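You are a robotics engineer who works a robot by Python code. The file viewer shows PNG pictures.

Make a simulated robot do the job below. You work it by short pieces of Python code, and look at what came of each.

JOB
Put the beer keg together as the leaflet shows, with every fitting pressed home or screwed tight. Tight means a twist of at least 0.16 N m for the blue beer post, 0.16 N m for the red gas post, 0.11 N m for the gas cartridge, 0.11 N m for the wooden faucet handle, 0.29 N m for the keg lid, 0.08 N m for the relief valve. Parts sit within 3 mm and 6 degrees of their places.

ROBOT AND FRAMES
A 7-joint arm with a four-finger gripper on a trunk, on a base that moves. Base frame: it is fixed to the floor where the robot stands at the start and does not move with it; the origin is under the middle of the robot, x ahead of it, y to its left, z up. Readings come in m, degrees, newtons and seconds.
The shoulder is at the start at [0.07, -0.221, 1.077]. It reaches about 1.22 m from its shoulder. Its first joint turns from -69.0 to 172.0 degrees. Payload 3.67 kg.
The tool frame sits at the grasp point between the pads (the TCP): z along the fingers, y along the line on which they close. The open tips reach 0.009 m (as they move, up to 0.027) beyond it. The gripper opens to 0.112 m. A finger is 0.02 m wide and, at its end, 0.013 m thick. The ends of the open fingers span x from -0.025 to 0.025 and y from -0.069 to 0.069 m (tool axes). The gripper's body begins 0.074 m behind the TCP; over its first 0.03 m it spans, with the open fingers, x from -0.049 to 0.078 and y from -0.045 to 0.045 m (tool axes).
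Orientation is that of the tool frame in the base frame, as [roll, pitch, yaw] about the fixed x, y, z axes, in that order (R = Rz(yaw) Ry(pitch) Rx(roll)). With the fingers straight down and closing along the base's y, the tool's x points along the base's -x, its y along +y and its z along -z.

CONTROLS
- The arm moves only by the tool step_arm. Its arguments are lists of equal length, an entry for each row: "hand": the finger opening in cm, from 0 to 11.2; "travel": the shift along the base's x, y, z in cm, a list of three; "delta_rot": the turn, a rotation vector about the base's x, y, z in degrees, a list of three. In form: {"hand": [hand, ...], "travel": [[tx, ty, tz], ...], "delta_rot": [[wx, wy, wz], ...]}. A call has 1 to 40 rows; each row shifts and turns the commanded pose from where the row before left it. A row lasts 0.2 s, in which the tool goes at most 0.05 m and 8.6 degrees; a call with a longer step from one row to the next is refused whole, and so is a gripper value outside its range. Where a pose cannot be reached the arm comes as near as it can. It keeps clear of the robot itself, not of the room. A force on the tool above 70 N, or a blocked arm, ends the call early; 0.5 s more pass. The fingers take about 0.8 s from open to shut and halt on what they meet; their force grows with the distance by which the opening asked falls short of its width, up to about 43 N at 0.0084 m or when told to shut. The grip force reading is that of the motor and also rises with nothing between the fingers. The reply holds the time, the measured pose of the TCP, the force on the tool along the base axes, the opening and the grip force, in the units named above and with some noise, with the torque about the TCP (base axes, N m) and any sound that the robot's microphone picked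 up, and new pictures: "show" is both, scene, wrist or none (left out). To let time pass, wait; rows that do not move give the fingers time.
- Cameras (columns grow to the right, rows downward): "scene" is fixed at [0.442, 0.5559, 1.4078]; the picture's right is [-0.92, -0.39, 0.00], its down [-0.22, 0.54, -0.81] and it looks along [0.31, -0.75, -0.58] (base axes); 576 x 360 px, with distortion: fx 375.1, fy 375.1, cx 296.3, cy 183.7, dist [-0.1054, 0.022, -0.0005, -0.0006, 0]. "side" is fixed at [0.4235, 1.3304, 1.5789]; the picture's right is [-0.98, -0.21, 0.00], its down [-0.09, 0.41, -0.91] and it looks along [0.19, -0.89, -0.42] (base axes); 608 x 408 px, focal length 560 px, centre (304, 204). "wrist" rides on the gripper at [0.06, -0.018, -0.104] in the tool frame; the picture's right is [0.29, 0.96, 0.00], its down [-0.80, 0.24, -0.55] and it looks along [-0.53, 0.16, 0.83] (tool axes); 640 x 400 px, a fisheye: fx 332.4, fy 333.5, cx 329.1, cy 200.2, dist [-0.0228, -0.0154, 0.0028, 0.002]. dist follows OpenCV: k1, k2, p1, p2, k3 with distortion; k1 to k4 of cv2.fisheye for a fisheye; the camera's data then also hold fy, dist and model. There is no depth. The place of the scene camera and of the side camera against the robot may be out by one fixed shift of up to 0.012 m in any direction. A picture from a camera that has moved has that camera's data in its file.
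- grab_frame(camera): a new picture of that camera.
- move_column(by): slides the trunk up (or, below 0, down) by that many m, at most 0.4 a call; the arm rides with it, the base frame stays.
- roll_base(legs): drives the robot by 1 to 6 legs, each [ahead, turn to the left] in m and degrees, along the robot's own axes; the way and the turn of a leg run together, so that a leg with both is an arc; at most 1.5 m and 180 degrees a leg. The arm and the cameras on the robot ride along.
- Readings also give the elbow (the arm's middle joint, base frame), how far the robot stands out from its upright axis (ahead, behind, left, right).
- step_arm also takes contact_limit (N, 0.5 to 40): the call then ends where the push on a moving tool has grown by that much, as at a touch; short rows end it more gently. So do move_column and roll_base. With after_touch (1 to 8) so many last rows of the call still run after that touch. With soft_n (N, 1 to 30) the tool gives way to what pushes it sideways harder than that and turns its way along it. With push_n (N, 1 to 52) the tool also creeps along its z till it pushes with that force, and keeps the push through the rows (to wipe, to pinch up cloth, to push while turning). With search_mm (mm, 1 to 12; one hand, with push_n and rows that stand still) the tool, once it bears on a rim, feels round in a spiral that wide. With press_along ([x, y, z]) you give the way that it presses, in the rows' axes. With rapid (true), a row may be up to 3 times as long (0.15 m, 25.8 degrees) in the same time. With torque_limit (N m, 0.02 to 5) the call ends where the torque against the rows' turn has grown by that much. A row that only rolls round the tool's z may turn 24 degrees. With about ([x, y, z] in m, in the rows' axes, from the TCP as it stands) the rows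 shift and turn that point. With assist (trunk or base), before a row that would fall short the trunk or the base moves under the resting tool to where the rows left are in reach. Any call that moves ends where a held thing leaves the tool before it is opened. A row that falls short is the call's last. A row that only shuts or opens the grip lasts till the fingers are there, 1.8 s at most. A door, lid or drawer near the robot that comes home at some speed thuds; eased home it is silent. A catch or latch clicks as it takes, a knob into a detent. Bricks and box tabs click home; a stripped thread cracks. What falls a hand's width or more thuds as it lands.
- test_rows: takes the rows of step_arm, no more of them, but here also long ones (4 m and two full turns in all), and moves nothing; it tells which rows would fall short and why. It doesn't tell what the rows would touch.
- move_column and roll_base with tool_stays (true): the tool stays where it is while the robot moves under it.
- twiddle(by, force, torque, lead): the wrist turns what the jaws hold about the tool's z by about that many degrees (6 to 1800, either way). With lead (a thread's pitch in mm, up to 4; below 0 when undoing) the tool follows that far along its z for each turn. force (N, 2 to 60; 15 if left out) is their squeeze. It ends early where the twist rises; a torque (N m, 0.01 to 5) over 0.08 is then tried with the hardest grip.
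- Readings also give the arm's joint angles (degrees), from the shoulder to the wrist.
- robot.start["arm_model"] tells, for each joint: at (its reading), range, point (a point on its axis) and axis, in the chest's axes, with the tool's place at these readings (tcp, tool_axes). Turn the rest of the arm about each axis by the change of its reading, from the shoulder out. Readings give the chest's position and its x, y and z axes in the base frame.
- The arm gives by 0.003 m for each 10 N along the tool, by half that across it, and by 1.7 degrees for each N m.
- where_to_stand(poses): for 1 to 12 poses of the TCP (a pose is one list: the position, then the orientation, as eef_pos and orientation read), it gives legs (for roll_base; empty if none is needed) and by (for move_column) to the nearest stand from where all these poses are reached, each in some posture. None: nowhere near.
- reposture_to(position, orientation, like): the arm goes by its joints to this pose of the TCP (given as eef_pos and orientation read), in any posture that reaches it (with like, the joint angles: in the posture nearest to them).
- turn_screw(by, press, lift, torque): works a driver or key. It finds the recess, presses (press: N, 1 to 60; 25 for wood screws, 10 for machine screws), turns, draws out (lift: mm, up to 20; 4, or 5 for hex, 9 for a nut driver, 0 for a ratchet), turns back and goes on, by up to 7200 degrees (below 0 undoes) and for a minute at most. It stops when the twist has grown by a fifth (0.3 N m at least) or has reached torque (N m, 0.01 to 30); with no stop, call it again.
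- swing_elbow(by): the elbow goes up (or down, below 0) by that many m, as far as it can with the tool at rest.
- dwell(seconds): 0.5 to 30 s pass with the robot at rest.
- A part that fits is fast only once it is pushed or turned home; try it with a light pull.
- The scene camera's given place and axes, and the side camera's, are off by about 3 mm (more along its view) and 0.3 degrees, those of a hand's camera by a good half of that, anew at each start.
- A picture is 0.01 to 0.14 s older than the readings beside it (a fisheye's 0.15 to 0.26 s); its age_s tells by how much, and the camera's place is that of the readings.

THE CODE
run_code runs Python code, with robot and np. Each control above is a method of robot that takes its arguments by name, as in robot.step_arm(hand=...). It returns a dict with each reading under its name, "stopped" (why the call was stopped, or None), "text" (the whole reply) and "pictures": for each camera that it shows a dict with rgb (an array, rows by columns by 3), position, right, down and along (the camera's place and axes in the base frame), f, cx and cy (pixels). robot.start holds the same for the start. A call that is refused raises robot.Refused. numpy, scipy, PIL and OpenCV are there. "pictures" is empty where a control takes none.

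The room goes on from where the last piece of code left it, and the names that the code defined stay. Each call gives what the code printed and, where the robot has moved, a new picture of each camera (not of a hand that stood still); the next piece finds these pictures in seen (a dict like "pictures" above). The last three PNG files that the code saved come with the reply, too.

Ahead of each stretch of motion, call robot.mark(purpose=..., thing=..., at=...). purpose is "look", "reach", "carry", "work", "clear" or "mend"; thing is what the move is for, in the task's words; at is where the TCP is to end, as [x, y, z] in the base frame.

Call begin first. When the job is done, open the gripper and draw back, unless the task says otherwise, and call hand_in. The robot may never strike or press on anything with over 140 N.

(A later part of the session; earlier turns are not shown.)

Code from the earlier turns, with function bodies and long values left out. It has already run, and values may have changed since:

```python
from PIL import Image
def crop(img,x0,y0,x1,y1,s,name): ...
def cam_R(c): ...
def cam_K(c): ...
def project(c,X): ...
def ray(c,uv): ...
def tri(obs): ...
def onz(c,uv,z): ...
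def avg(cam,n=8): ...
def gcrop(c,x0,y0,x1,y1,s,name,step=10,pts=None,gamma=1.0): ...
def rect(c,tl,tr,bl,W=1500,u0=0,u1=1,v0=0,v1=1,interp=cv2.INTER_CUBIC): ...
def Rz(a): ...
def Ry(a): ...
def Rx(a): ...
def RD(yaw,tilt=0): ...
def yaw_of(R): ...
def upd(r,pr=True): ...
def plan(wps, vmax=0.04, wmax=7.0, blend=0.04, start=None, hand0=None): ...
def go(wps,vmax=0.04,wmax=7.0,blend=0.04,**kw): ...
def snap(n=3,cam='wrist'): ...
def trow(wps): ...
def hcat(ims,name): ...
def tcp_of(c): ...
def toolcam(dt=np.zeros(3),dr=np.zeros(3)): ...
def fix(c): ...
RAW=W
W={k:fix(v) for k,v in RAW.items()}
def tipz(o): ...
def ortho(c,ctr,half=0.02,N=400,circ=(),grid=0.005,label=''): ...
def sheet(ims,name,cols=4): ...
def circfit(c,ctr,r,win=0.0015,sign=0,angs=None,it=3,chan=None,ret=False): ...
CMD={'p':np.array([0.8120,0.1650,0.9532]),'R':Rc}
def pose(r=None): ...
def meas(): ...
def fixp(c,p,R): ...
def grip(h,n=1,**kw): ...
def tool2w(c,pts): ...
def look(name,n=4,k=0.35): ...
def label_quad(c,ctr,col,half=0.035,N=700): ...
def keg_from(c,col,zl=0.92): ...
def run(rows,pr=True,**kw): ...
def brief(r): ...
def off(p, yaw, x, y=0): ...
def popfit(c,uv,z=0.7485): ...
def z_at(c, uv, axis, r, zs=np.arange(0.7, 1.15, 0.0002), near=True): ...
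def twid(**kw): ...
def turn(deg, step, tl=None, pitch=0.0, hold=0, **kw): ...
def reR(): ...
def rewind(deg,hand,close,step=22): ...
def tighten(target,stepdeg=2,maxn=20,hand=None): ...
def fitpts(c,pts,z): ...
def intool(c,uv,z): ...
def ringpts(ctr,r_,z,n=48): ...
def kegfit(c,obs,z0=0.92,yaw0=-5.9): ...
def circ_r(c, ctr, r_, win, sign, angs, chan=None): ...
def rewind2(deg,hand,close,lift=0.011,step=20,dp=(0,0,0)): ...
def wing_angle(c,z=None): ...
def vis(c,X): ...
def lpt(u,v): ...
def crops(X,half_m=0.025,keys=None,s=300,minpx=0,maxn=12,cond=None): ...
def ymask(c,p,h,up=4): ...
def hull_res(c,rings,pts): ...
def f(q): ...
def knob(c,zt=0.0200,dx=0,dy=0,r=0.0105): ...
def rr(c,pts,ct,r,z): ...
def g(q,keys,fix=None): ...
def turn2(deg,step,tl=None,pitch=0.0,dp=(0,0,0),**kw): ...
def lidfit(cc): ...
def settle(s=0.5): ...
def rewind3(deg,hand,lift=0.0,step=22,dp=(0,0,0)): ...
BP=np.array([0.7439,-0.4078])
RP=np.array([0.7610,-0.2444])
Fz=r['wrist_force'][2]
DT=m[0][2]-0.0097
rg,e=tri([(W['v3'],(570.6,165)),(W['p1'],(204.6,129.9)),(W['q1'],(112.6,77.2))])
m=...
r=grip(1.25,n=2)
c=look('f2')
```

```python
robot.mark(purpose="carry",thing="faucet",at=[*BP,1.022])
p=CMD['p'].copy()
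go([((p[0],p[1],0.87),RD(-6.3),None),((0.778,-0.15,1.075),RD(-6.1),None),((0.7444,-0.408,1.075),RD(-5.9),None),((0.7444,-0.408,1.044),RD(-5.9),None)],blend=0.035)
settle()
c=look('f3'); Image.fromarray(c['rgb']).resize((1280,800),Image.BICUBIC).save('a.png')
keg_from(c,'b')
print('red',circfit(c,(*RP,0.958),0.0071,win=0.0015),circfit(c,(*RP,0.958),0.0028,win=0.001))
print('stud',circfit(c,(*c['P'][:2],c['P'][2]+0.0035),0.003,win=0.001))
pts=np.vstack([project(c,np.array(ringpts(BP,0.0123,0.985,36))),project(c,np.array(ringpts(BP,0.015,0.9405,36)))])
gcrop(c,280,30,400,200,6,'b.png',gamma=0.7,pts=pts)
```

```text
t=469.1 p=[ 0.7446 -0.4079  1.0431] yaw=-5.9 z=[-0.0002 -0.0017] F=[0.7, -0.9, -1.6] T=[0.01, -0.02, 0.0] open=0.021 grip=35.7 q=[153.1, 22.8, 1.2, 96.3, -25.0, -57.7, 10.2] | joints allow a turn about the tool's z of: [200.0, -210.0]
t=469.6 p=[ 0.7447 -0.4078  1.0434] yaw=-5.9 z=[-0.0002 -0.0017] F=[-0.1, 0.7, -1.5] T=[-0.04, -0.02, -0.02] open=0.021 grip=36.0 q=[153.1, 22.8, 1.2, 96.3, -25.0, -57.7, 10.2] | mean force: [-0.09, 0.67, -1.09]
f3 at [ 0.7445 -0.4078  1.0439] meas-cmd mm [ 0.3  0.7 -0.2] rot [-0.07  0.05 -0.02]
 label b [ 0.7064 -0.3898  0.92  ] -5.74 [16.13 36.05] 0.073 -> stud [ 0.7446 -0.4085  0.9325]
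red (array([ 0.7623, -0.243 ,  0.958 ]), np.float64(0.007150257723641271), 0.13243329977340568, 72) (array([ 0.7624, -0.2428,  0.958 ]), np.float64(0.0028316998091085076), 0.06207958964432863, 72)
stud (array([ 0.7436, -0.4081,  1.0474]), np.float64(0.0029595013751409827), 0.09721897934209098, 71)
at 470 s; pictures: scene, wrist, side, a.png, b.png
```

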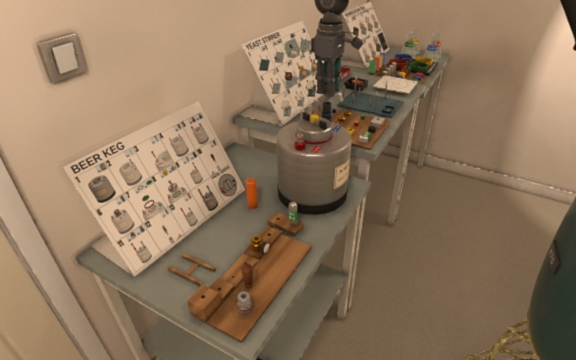

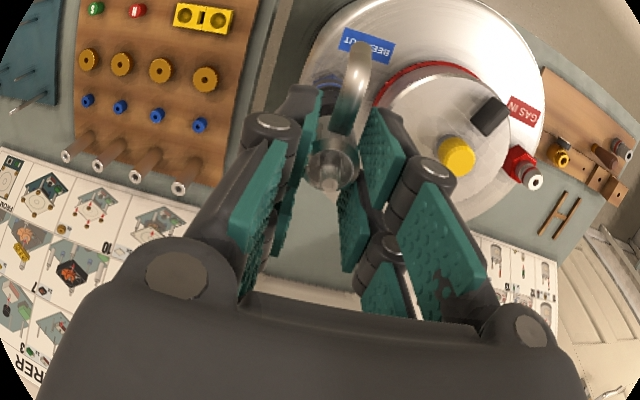

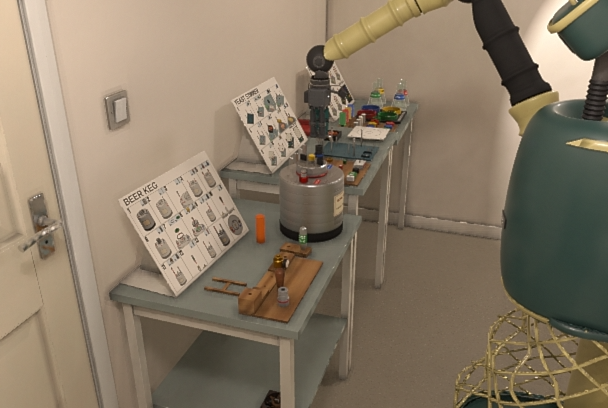

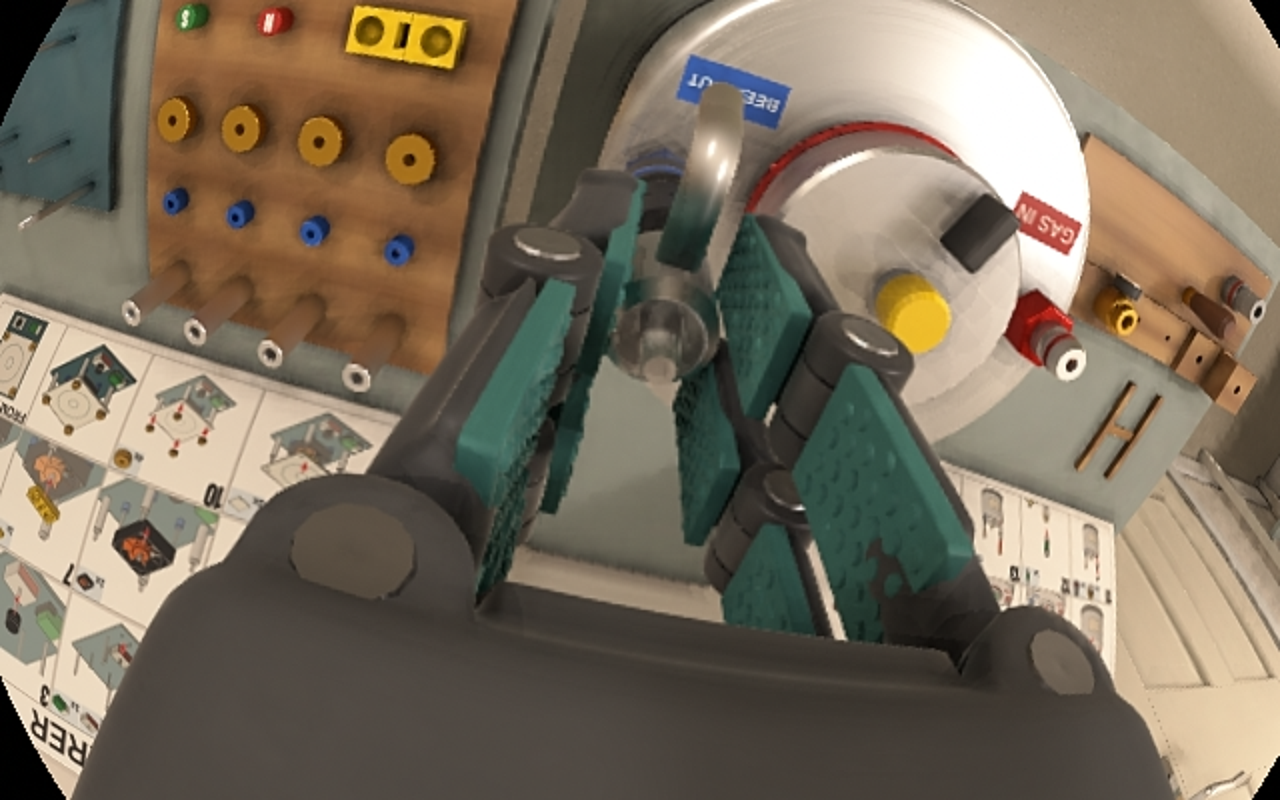

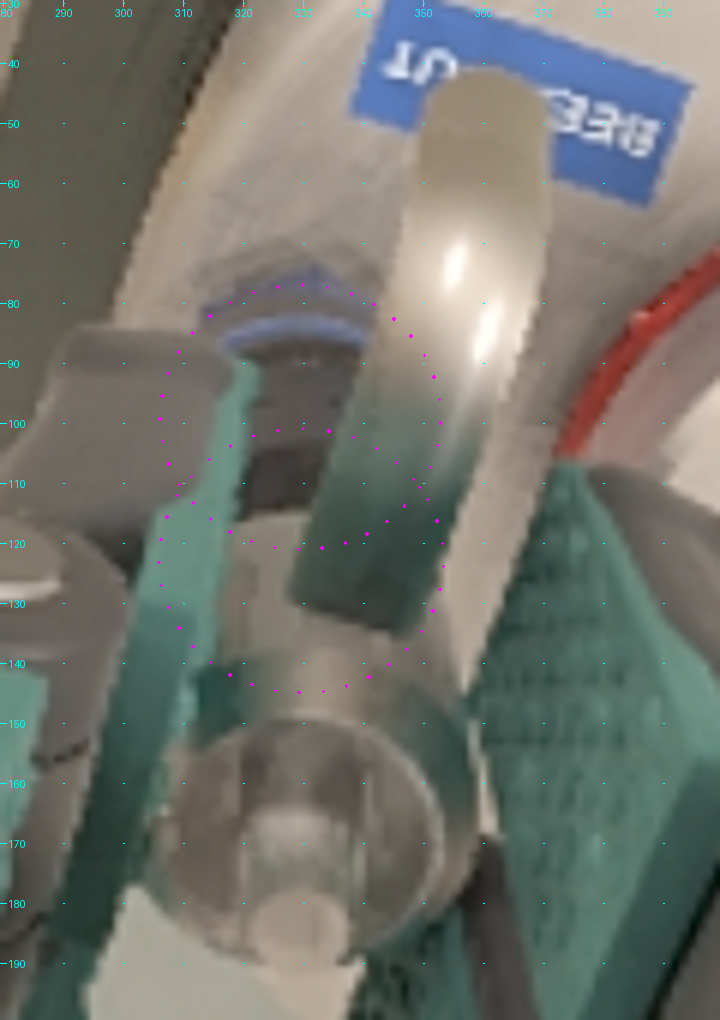

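```python
z=c['P'][2]-0.0215
a_=onz(c,(339.7,125),z); b_=onz(c,(353.5,90),z); t_=onz(c,(360.3,50),z-0.017)
for q in (a_,b_,t_): d=q-c['P']; print(d.round(4),np.degrees(np.arctan2(-d[1],-d[0])).round(1))
r=go([((0.7445,-0.4083,1.016),RD(-5.9),None)],vmax=0.004,contact_limit=6)
c=look('f4'); gcrop(c,280,30,400,200,6,'b.png',gamma=0.7)
```

```text
[-0.0145  0.0013 -0.0215] -5.1
[-0.0298  0.0036 -0.0215] -6.8
[-0.0439  0.0047 -0.0385] -6.1
t=471.7 p=[ 0.7444 -0.4089  1.0266] yaw=-5.9 z=[-0.0019 -0.0016] F=[0.2, 1.1, 1.5] T=[0.02, 0.05, 0.02] open=0.021 grip=36.1 q=[152.0, 23.3, 1.4, 96.8, -25.8, -56.4, 10.7] | joints allow a turn about the tool's z of: [210.0, -210.0] | heard: snap | stopped in row 8: the force on the tool changed by as much as was asked; the commanded pose now lies on the row's line, as far along as the tool got
  rebased [ 0.7445 -0.4081  1.0259] meas [ 0.7442 -0.4084  1.0259]
f4 at [ 0.7444 -0.4082  1.0259] meas-cmd mm [-0.3 -0.3  0. ] rot [-0.11  0.12 -0.02]
at 472 s; pictures: scene, wrist, side, b.png
```

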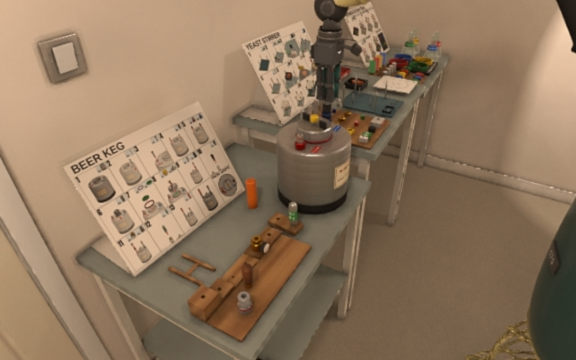

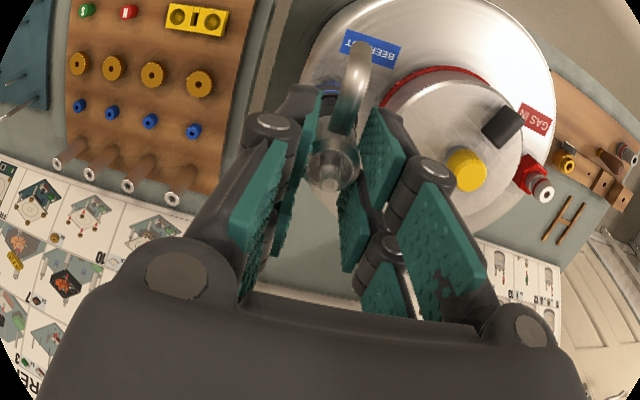

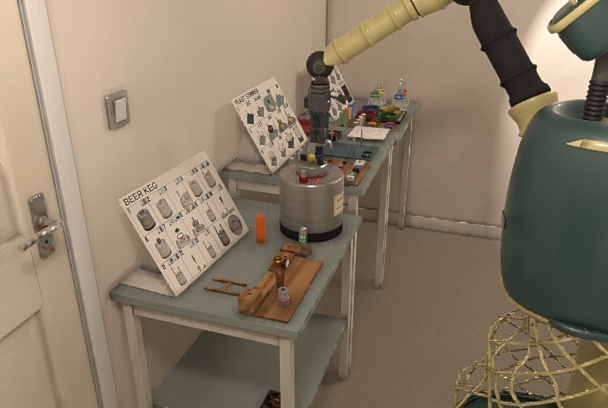

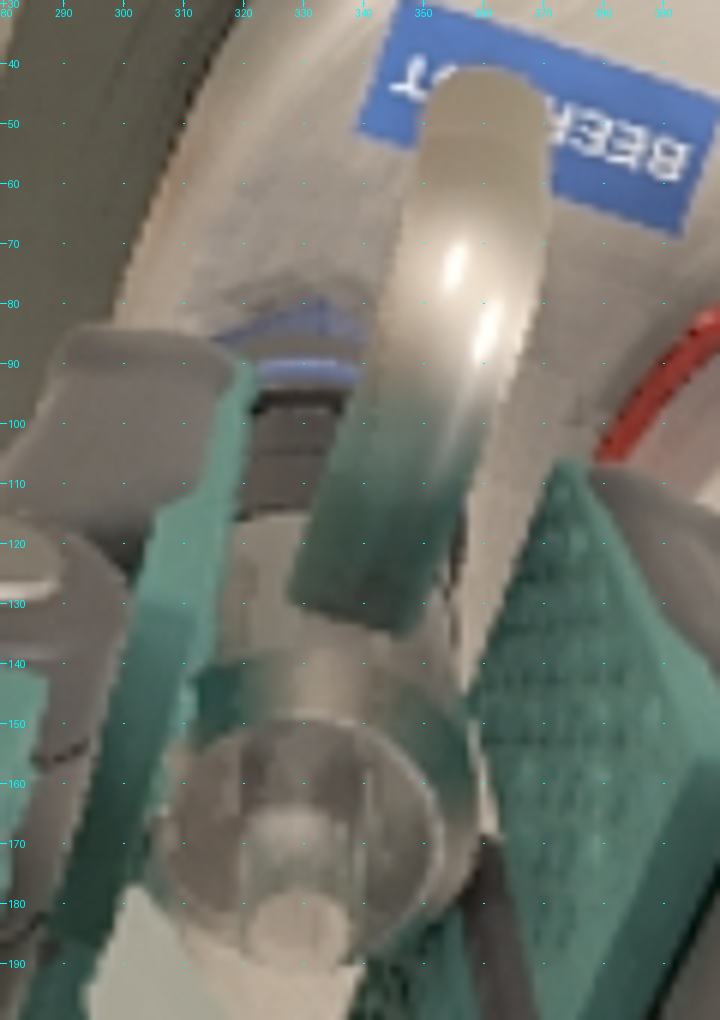

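```python
robot.mark(purpose="work",thing="faucet",at=[0.7444,-0.4082,1.024])
z0=meas()[0][2]; cz=CMD['p'][2]
r=run({'hand':[1.25]*4,'travel':[[0,0,-0.25]]*3+[[0,0,0]],'delta_rot':[[0,0,0]]*4})
print(z0,meas()[0][2],cz,CMD['p'])
c=look('f5',k=0); 
hcat([gcrop(W[k],280,30,400,200,5,None,gamma=0.7) for k in ['f4','f5']],'a.png')
S=avg('side',12); p=project(S,np.array([*BP,0.985]))[0].astype(int); gcrop(S,p[0]-25,p[1]-25,p[0]+25,p[1]+25,14,'b.png',gamma=0.7)
```

```text
t=472.6 p=[ 0.7441 -0.4088  1.0265] yaw=-5.9 z=[ 0.0014 -0.0037] F=[-0.5, -0.9, 15.7] T=[-0.02, 0.09, -0.03] open=0.021 grip=36.0 q=[151.9, 23.3, 1.3, 96.9, -25.8, -56.1, 10.7] | joints allow a turn about the tool's z of: [210.0, -210.0]
1.0258708415918076 1.0259951130012883 1.0258669962942473 [ 0.7444 -0.4082  1.0184]
f5 at [ 0.7444 -0.4082  1.0184] meas-cmd mm [-0.3 -0.   7.6] rot [-0.14 -0.04 -0.05]
at 473 s; pictures: scene, wrist, side, a.png, b.png
```

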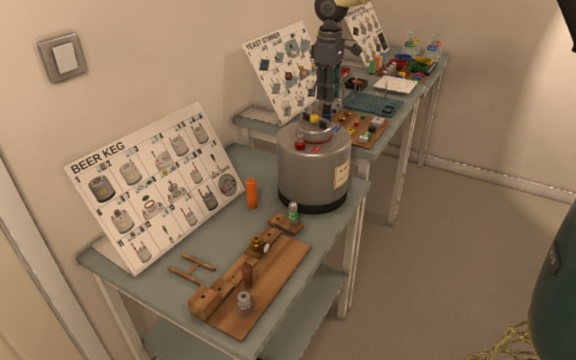

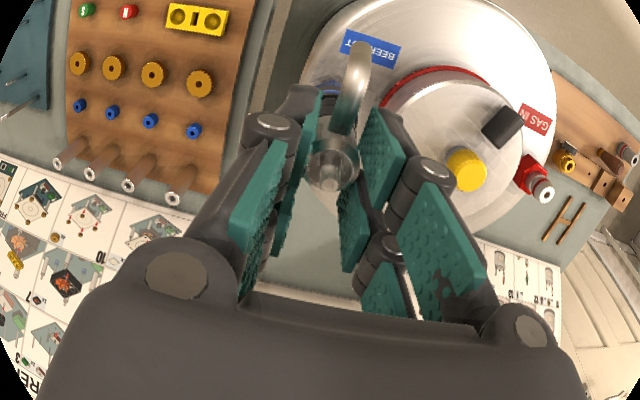

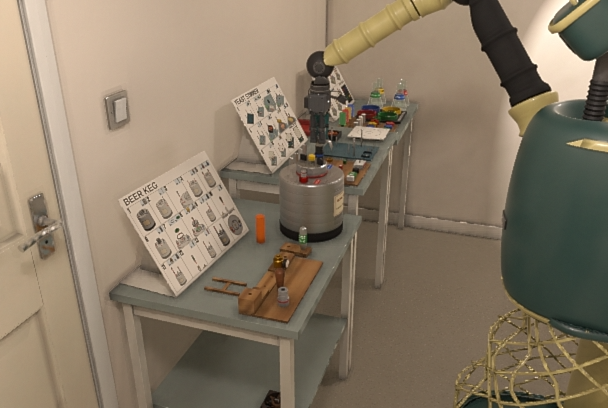

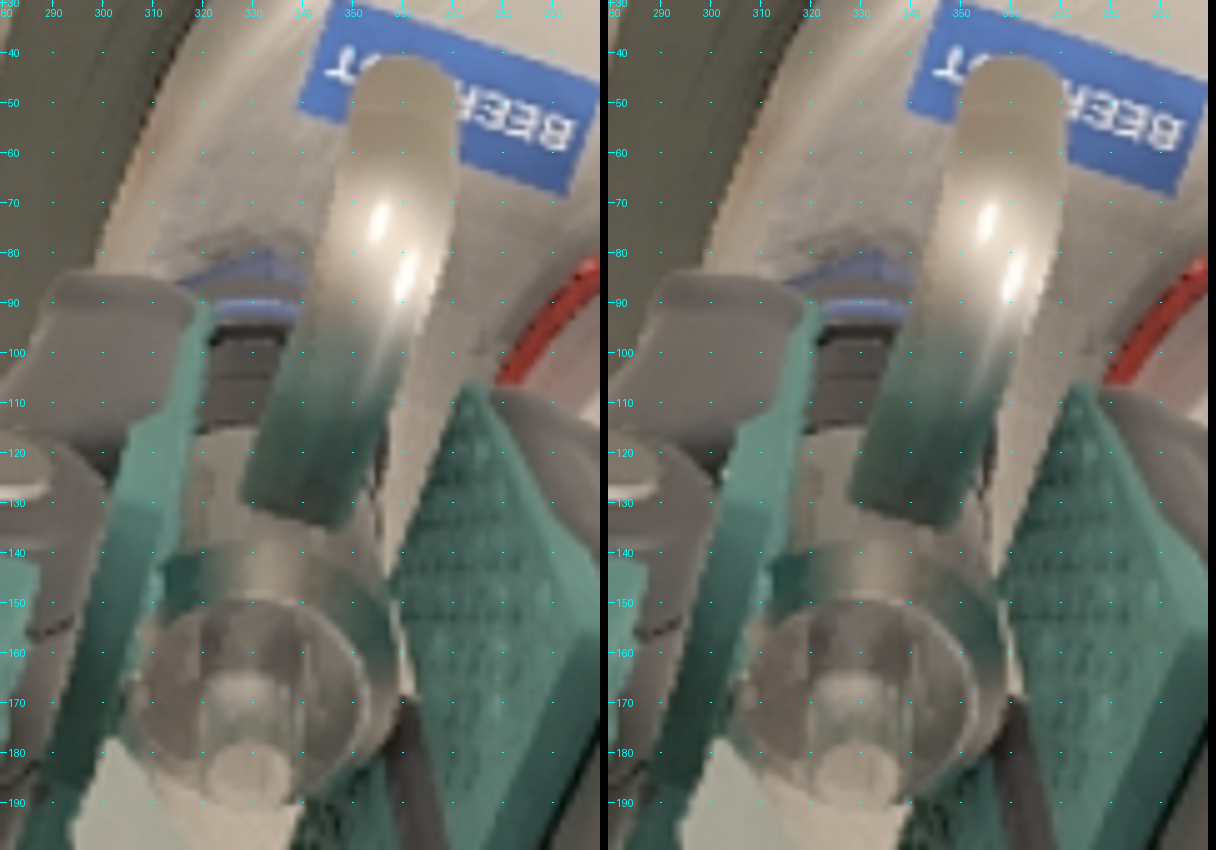

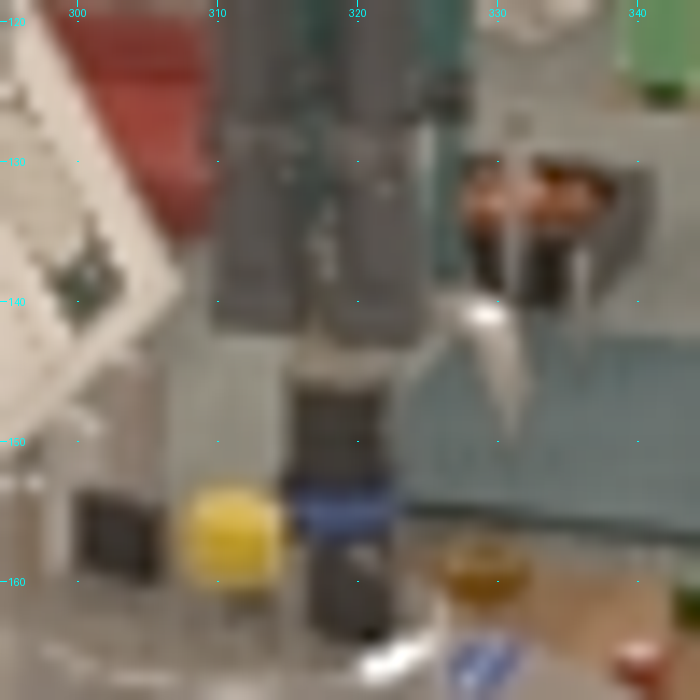

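```python
c=look('f6',n=10,k=0); c=W['f6']=fixp(RAW['f6'],np.array([0.7444,-0.4082,1.0259]),c['R'])
hcat([gcrop(c,310,76,345,126,14,None,gamma=0.6,step=5),gcrop(W['d5'],312,96,347,146,14,None,gamma=0.6,step=5)],'a.png')
for k,cc in (('f6',c),('d5',W['d5'])):
    col=cc['rgb'][76:150,324:330].astype(float).mean((1,2)); print(k,' '.join(f'{76+i}:{v:.0f}' for i,v in enumerate(col)))
def zedge(cc,y,r,x=327): return round(cc['P'][2]-z_at(cc,(x,y),cc['P'][:2],r),4)
print('faucet base',zedge(c,114.6,0.012),zedge(c,114.6,0.0115))
print('groove now',zedge(c,104.7,0.0123),' groove when held',zedge(W['d5'],127.6,0.0123),'top when held',zedge(W['d5'],141.3,0.0123))
```

```text
f6 at [ 0.7444 -0.4082  1.0184] meas-cmd mm [-0.3 -0.   7.6] rot [-0.14 -0.04 -0.05]
f6 76:86 77:84 78:83 79:76 80:71 81:68 82:69 83:70 84:70 85:69 86:66 87:65 88:65 89:75 90:106 91:92 92:78 93:67 94:64 95:28 96:19 97:26 98:47 99:47 100:47 101:47 102:47 103:48 104:44 105:40 106:49 107:49 108:48 109:48 110:48 111:48 112:47 113:47 114:37 115:63 116:99 117:95 118:94 119:93 120:91 121:87 122:85 123:83 124:81 125:78 126:76 127:74 128:72 129:73 130:76 131:86 132:88 133:88 134:88 135:88 136:87 137:87 138:78 139:75 140:76 141:77 142:78 143:78 144:78 145:76 146:76 147:76 148:83 149:78
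d5 76:118 77:118 78:118 79:118 80:118 81:117 82:116 83:111 84:107 85:102 86:94 87:88 88:84 89:82 90:80 91:83 92:84 93:81 94:74 95:71 96:72 97:73 98:74 99:73 100:68 101:62 102:61 103:61 104:60 105:62 106:70 107:93 108:97 109:81 110:69 111:59 112:45 113:23 114:7 115:1 116:3 117:12 118:26 119:32 120:29 121:30 122:30 123:31 124:32 125:33 126:33 127:34 128:30 129:32 130:36 131:36 132:36 133:36 134:36 135:36 136:36 137:35 138:35 139:35 140:34 141:22 142:21 143:23 144:22 145:23 146:23 147:22 148:22 149:22
faucet base 0.0401 0.0417
groove now 0.0545  groove when held 0.0229 top when held 0.0089
at 473 s; pictures: a.png
```

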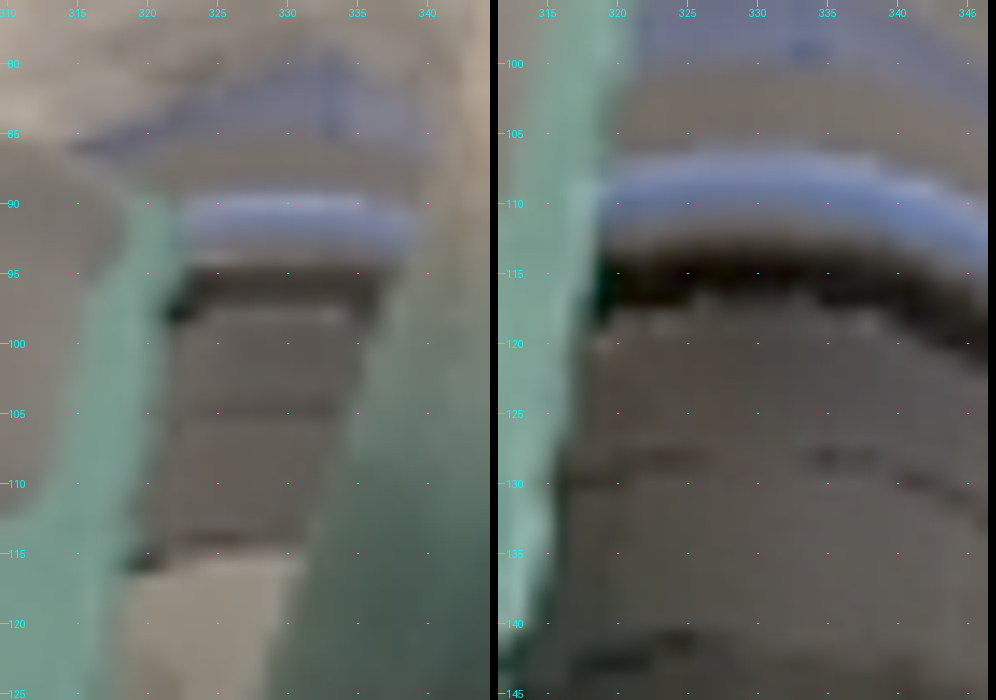

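```python
sheet(crops([0.757,0.077,0.76],0.045,maxn=15),'a.png',cols=5)
S=avg('scene',12); p=project(S,np.array([0.757,0.077,0.76]))[0].astype(int); i1=gcrop(S,p[0]-25,p[1]-25,p[0]+25,p[1]+45,10,None,gamma=0.8)
D=avg('side',12); p=project(D,np.array([0.757,0.077,0.76]))[0].astype(int); i2=gcrop(D,p[0]-25,p[1]-25,p[0]+25,p[1]+45,10,None,gamma=0.8); hcat([i1,i2],'b.png')
```

```text
at 473 s; pictures: a.png, b.png
```

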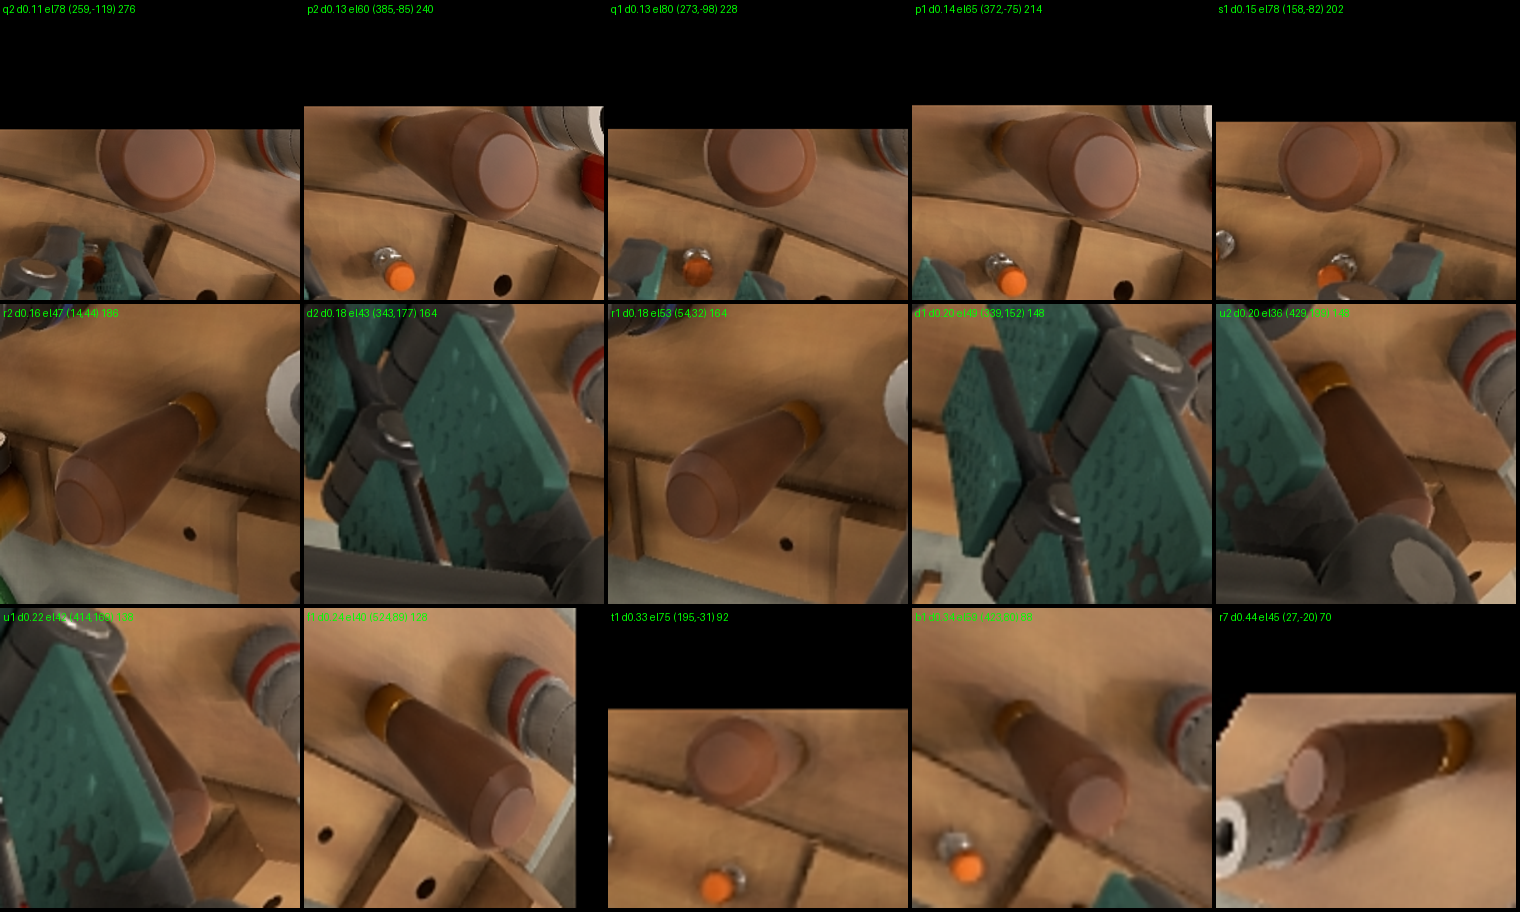

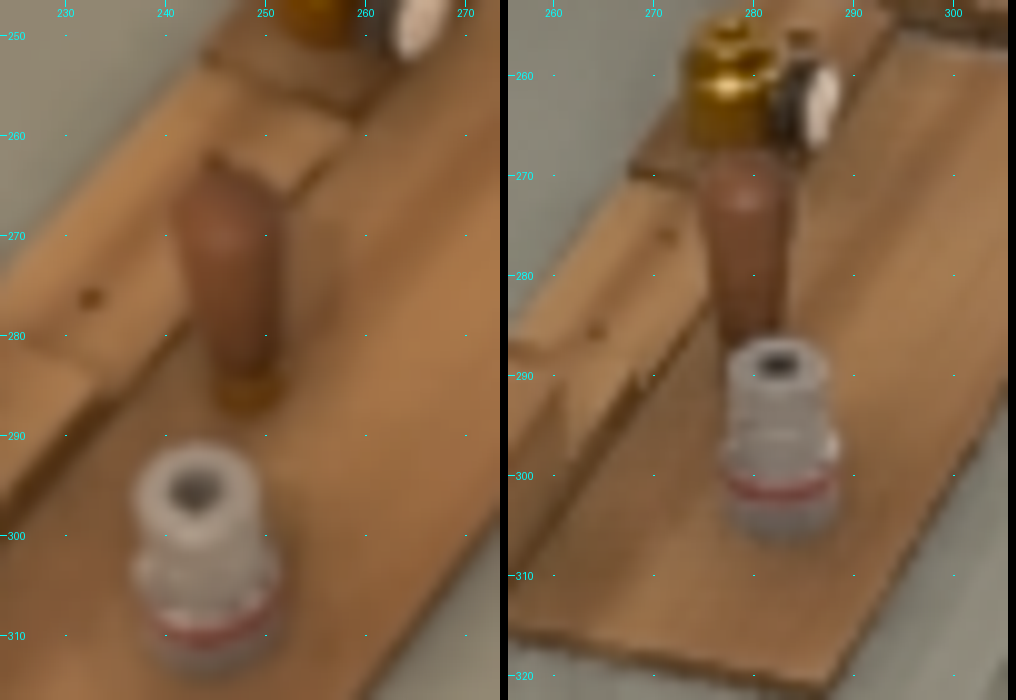

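```python
def cuv(x0,y0,w,u,v): return (x0+u*w/300-0.5,y0+v*w/300-0.5)
ob=[(W['p1'],cuv(372,-75,214,194,170)),(W['r1'],cuv(54,32,164,82,200)),(W['f1'],cuv(524,89,128,209,207)),(W['q1'],cuv(273,-98,228,158,156)),(W['s1'],cuv(158,-82,202,101,163))]
ht,e=tri(ob); print(ht,e)
for cc,uv in ob: print(circfit(cc,onz(cc,uv,ht[2]),0.008,win=0.0015))
i1=gcrop(W['r1'],75,75,185,170,6,None,gamma=0.6); i2=gcrop(W['f1'],540,110,640,205,6,None,gamma=0.6); hcat([i1,i2],'a.png')
```

```text
[0.7578 0.0727 0.7917] [array([-1.6, -0.4]), array([-0.4,  0.2]), array([0.5, 1.2]), array([-2. ,  0.2]), array([ 2.9, -1.7])]
(array([0.7583, 0.0738, 0.7917]), np.float64(0.008612997861492557), 0.07661652186106288, 72)
(array([0.7581, 0.0734, 0.7917]), np.float64(0.00909379949621486), 0.0808344306720641, 71)
(array([0.7578, 0.0725, 0.7917]), np.float64(0.0084824330557938), 0.14759217826299487, 61)
(array([0.7576, 0.0737, 0.7917]), np.float64(0.008418137121427763), 0.00791395610301622, 59)
(array([0.7584, 0.073 , 0.7917]), np.float64(0.008717229854646838), 0.05445819377047911, 72)
at 473 s; pictures: a.png
```

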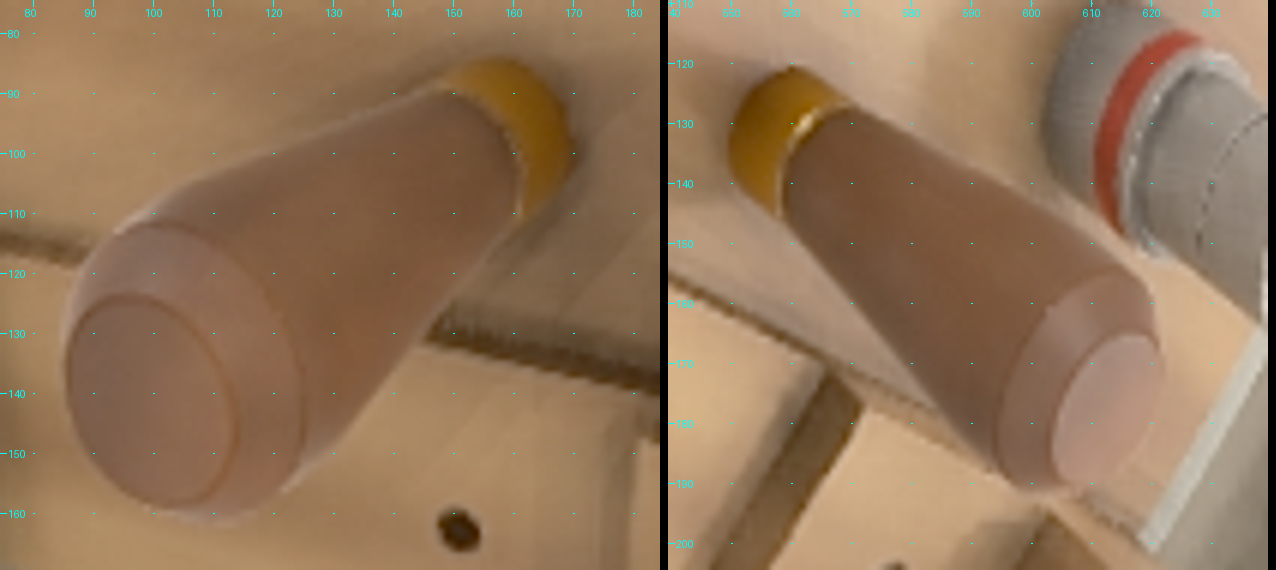

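```python
HA=np.array([0.7581,0.0733])
def sil(cc,uv,ax):
    o,d=ray(cc,uv); t=((ax-o[:2])@d[:2])/(d[:2]@d[:2]); P=o+t*d; return round(P[2],4),round(np.hypot(*(P[:2]-ax))*1000,1)
for cc,pts in ((W['r1'],[(95,112),(103,106.5),(110,103.3),(125,97),(147,88.5),(156,84),(122,155.5),(129,148.5),(135,141),(147,127.5),(161,111),(168,104)]),(W['f1'],[(614,154),(606,147.5),(595,141),(571,127),(562,121),(595,188),(587,180),(575,165.5),(558,145.5),(551,138.5)])):
    print([sil(cc,uv,HA) for uv in pts])
print(circfit(W['r1'],(*HA,0.7865),0.012,win=0.0015))
```

```text
[(np.float64(0.7848), np.float64(13.1)), (np.float64(0.7776), np.float64(13.2)), (np.float64(0.7715), np.float64(12.6)), (np.float64(0.7572), np.float64(11.1)), (np.float64(0.7332), np.float64(8.6)), (np.float64(0.7214), np.float64(8.1)), (np.float64(0.7848), np.float64(12.8)), (np.float64(0.7774), np.float64(12.7)), (np.float64(0.7698), np.float64(11.9)), (np.float64(0.7541), np.float64(10.7)), (np.float64(0.7323), np.float64(8.3)), (np.float64(0.7209), np.float64(7.5))]
[(np.float64(0.7826), np.float64(12.2)), (np.float64(0.7742), np.float64(12.2)), (np.float64(0.7629), np.float64(11.0)), (np.float64(0.7359), np.float64(8.8)), (np.float64(0.7243), np.float64(8.5)), (np.float64(0.7841), np.float64(12.5)), (np.float64(0.7748), np.float64(12.5)), (np.float64(0.7588), np.float64(11.0)), (np.float64(0.7338), np.float64(8.3)), (np.float64(0.7234), np.float64(7.6))]
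(array([0.7585, 0.0725, 0.7865]), np.float64(0.012793970401564565), 0.26567242633622046, 72)
at 473 s; pictures: none, as the robot has not moved
```

```python
r=run({'hand':[1.25]*3,'travel':[[0,0,0.55],[0,0,0.45],[0,0,0]],'delta_rot':[[0,0,0]]*3})
if r['wrist_force'][2]<-2:
    robot.mark(purpose="clear",thing="faucet",at=[*BP,1.08])
    grip(3.0,pr=False); m=meas(); print(m[0],CMD['p']); CMD['p']=(CMD['p']+m[0])/2
    robot.mark(purpose="reach",thing="wooden faucet handle",at=[*HA,0.797])
    p=CMD['p'].copy()
    go([((p[0],p[1],1.085),RD(-5.9),3.2),((0.752,-0.15,1.05),RD(35),3.8),((*HA,0.91),RD(70),3.8),((*HA,0.829),RD(70),3.8)],blend=0.03)
    settle()
    c=look('k1'); Image.fromarray(c['rgb']).resize((1280,800),Image.BICUBIC).save('a.png')
    print(circfit(c,(*HA,0.7917),0.0086,win=0.0015),circfit(c,(*HA,0.7865),0.0126,win=0.0012))
```

```text
t=473.4 p=[ 0.7443 -0.4091  1.0266] yaw=-5.9 z=[-0.0017  0.0002] F=[-0.9, 2.5, -5.7] T=[0.13, -0.03, 0.03] open=0.021 grip=35.7 q=[152.1, 23.3, 1.3, 96.9, -25.6, -56.4, 10.6] | joints allow a turn about the tool's z of: [210.0, -210.0]
[ 0.7438 -0.4085  1.0261] [ 0.7444 -0.4082  1.0284]
t=478.9 p=[0.758  0.0712 0.8302] yaw=69.8 z=[-0.  0.] F=[-0.4, 0.4, -0.5] T=[-0.03, -0.01, -0.02] open=0.0378 grip=0.0 q=[126.5, -1.1, 33.2, 92.0, -37.0, -45.7, -20.1] | joints allow a turn about the tool's z of: [100.0, -170.0]
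t=479.4 p=[0.7579 0.071  0.8305] yaw=69.8 z=[0.0022 0.001 ] F=[0.5, 0.8, 0.3] T=[-0.03, -0.01, -0.02] open=0.0378 grip=0.0 q=[126.6, -1.1, 33.2, 92.0, -37.0, -45.6, -20.1] | mean force: [-0.17, -0.45, -0.02]
k1 at [0.7579 0.0727 0.8295] meas-cmd mm [-0.6 -1.6  1.4] rot [ 0.03 -0.06 -0.17]
(array([0.7577, 0.0741, 0.7917]), np.float64(0.008407131204082863), 0.07501556252282812, 72) (array([0.7577, 0.0738, 0.7865]), np.float64(0.012962556537404827), 0.12169088343195414, 72)
at 479 s; pictures: scene, wrist, side, a.png
```

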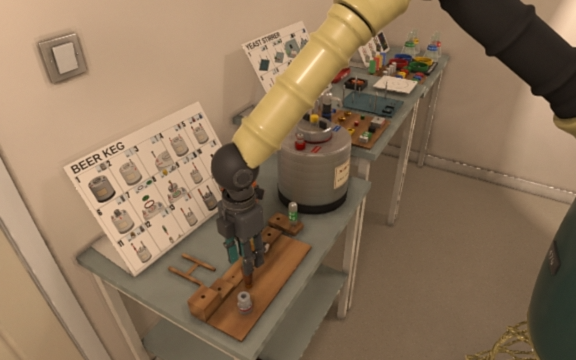

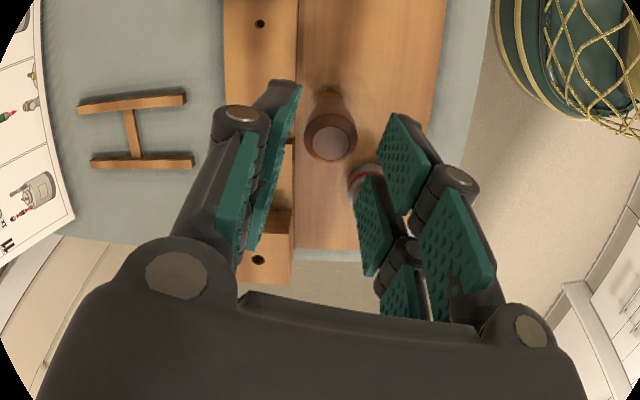

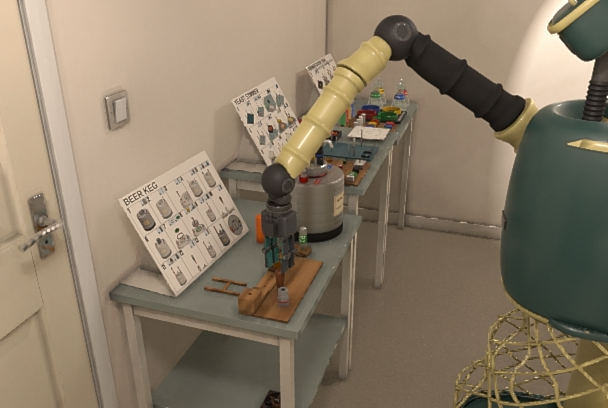

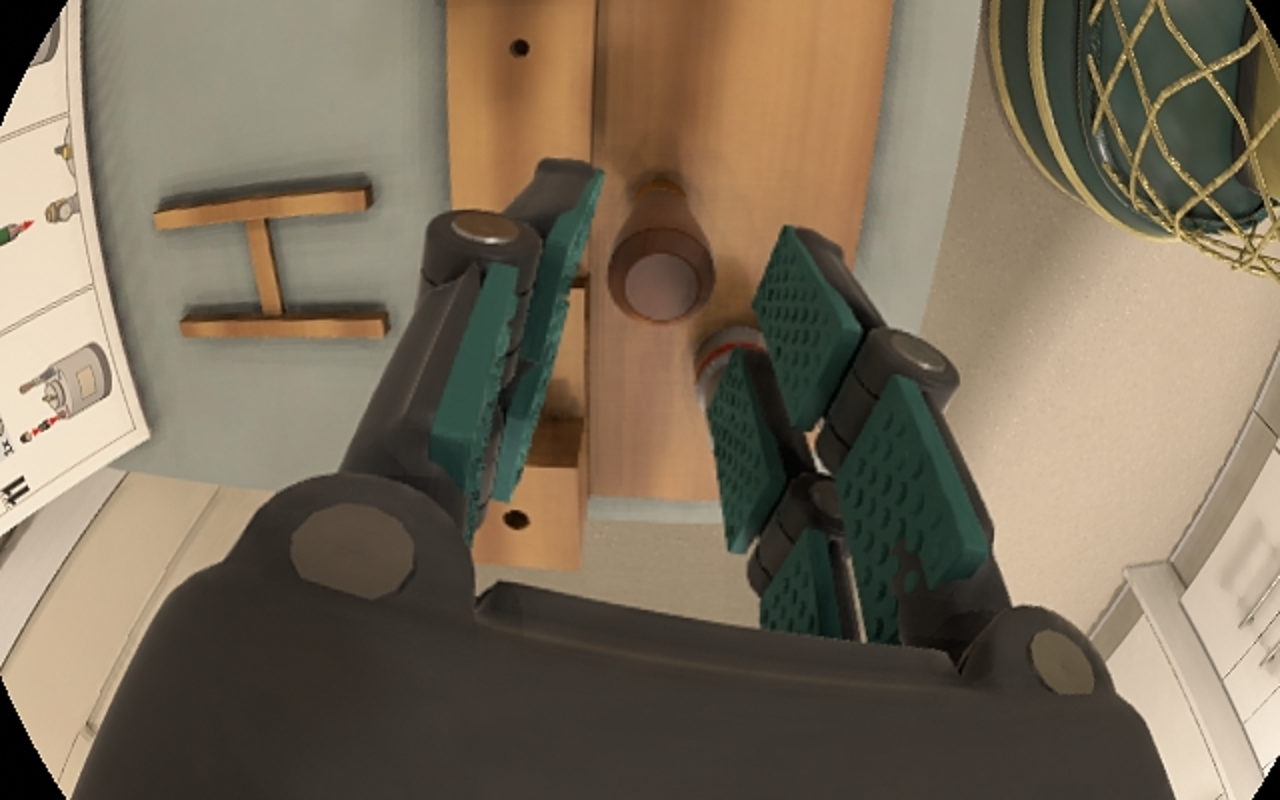

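```python
CMD['p'][2]+=0.0004
go([((0.7577,0.0741,0.797),RD(70),3.1)],vmax=0.012)
r=grip(1.45,n=3)
c=look('k2'); gcrop(c,270,60,400,240,5,'a.png',gamma=0.7)
print(circfit(c,(*c['P'][:2],0.7917),0.0085,win=0.0015),circfit(c,(*c['P'][:2],0.7865),0.0128,win=0.0012))
```

```text
t=480.9 p=[0.7585 0.0735 0.7975] yaw=69.8 z=[-0.  0.] F=[0.2, -0.2, 0.1] T=[-0.02, 0.02, 0.0] open=0.0308 grip=0.0 q=[124.2, -2.3, 32.0, 91.4, -37.5, -43.4, -19.7] | joints allow a turn about the tool's z of: [100.0, -170.0]
t=481.9 p=[0.7568 0.075  0.7965] yaw=69.8 z=[-0.001   0.0022] F=[0.2, 0.0, -0.2] T=[0.01, 0.01, 0.0] open=0.0244 grip=35.2 q=[124.3, -2.3, 32.0, 91.5, -37.5, -43.4, -19.7] | mean force: [0.13, 0.1, 0.17] | joints allow a turn about the tool's z of: [100.0, -170.0]
k2 at [0.7576 0.0743 0.7968] meas-cmd mm [-0.2  0.5 -0.6] rot [ 0.04  0.08 -0.14]
(array([0.7571, 0.0732, 0.7917]), np.float64(0.008434415343318846), 0.08810503016782462, 72) (array([0.7566, 0.0731, 0.7865]), np.float64(0.012825175924642497), 0.3805837401280703, 67)
at 482 s; pictures: scene, wrist, side, a.png
```

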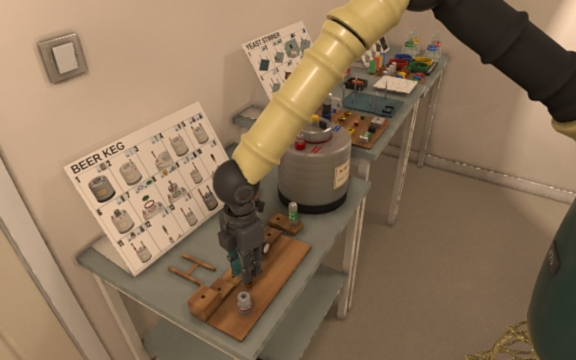

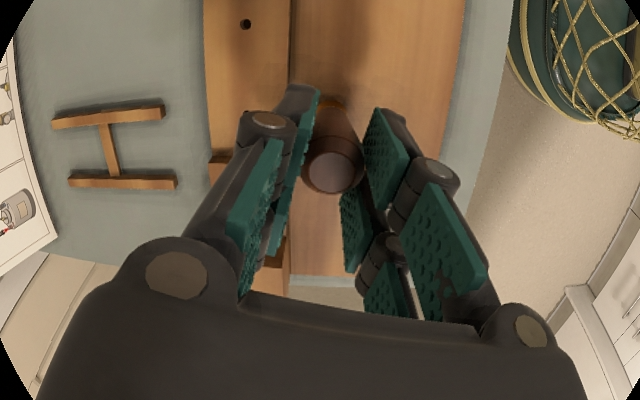

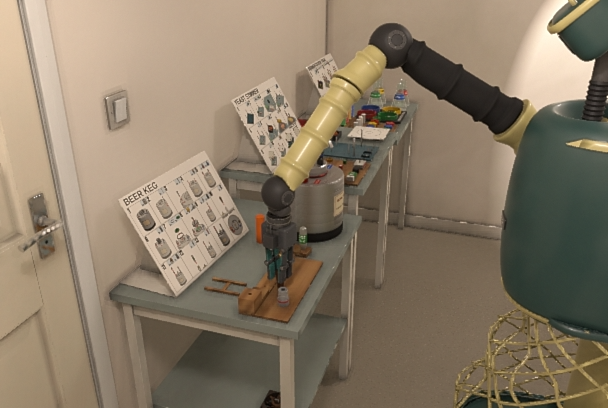

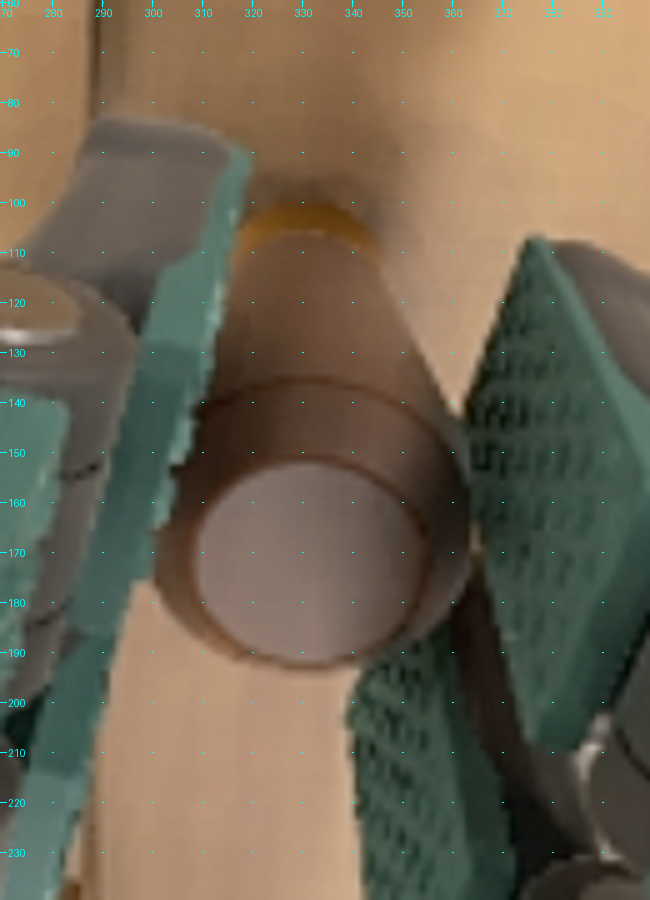

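```python
FS=np.array([0.7444,-0.4083])
robot.mark(purpose="carry",thing="wooden faucet handle",at=[*FS,1.095])
p=CMD['p'].copy()
go([((p[0],p[1],0.87),RD(70),None),((0.752,-0.15,1.12),RD(112),None),((*FS,1.135),RD(150),None),((*FS,1.111),RD(150),None)],blend=0.035)
settle()
c=look('k3'); Image.fromarray(c['rgb']).resize((1280,800),Image.BICUBIC).save('a.png')
print('top',circfit(c,(*c['P'][:2],c['P'][2]-0.0051),0.0085,win=0.0015),c['P'])
print('red',circfit(c,(*RP,0.958),0.0071,win=0.0015),circfit(c,(*RP,0.958),0.0028,win=0.001))
pts=np.vstack([project(c,np.array(ringpts(FS,0.009,1.018,36))),project(c,np.array(ringpts(FS,0.0118,0.9855,36))),project(c,np.array(ringpts(c['P'],0.008,c['P'][2]-0.073,36)))])
gcrop(c,290,50,380,200,7,'b.png',gamma=0.7,pts=pts)
```

```text
t=486.8 p=[ 0.7439 -0.4091  1.1109] yaw=149.9 z=[ 0.0039 -0.0002] F=[0.5, -1.0, 0.2] T=[0.02, 0.0, -0.02] open=0.0244 grip=35.7 q=[144.9, 48.7, 38.4, 93.0, -57.5, -84.2, -123.2] | joints allow a turn about the tool's z of: [360.0, -50.0]
t=487.3 p=[ 0.744  -0.4091  1.1109] yaw=149.9 z=[ 0.0039 -0.0002] F=[-0.4, -0.2, 0.2] T=[0.04, -0.02, 0.0] open=0.0244 grip=35.6 q=[144.9, 48.7, 38.4, 93.0, -57.5, -84.2, -123.2] | mean force: [-0.03, -0.03, -0.31]
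k3 at [ 0.7442 -0.4082  1.1109] meas-cmd mm [-0.5  0.3 -0.4] rot [-0.02 -0.28 -0.1 ]
top (array([ 0.7452, -0.4086,  1.1058]), np.float64(0.008999222274908859), 0.19756432455511272, 72) [ 0.7442 -0.4082  1.1109]
red (array([ 0.7614, -0.2448,  0.958 ]), np.float64(0.007280079563780811), 0.15517696193276775, 72) (array([ 0.7614, -0.2452,  0.958 ]), np.float64(0.0023116815959712154), 0.09002748931176982, 72)
at 487 s; pictures: scene, wrist, side, a.png, b.png
```

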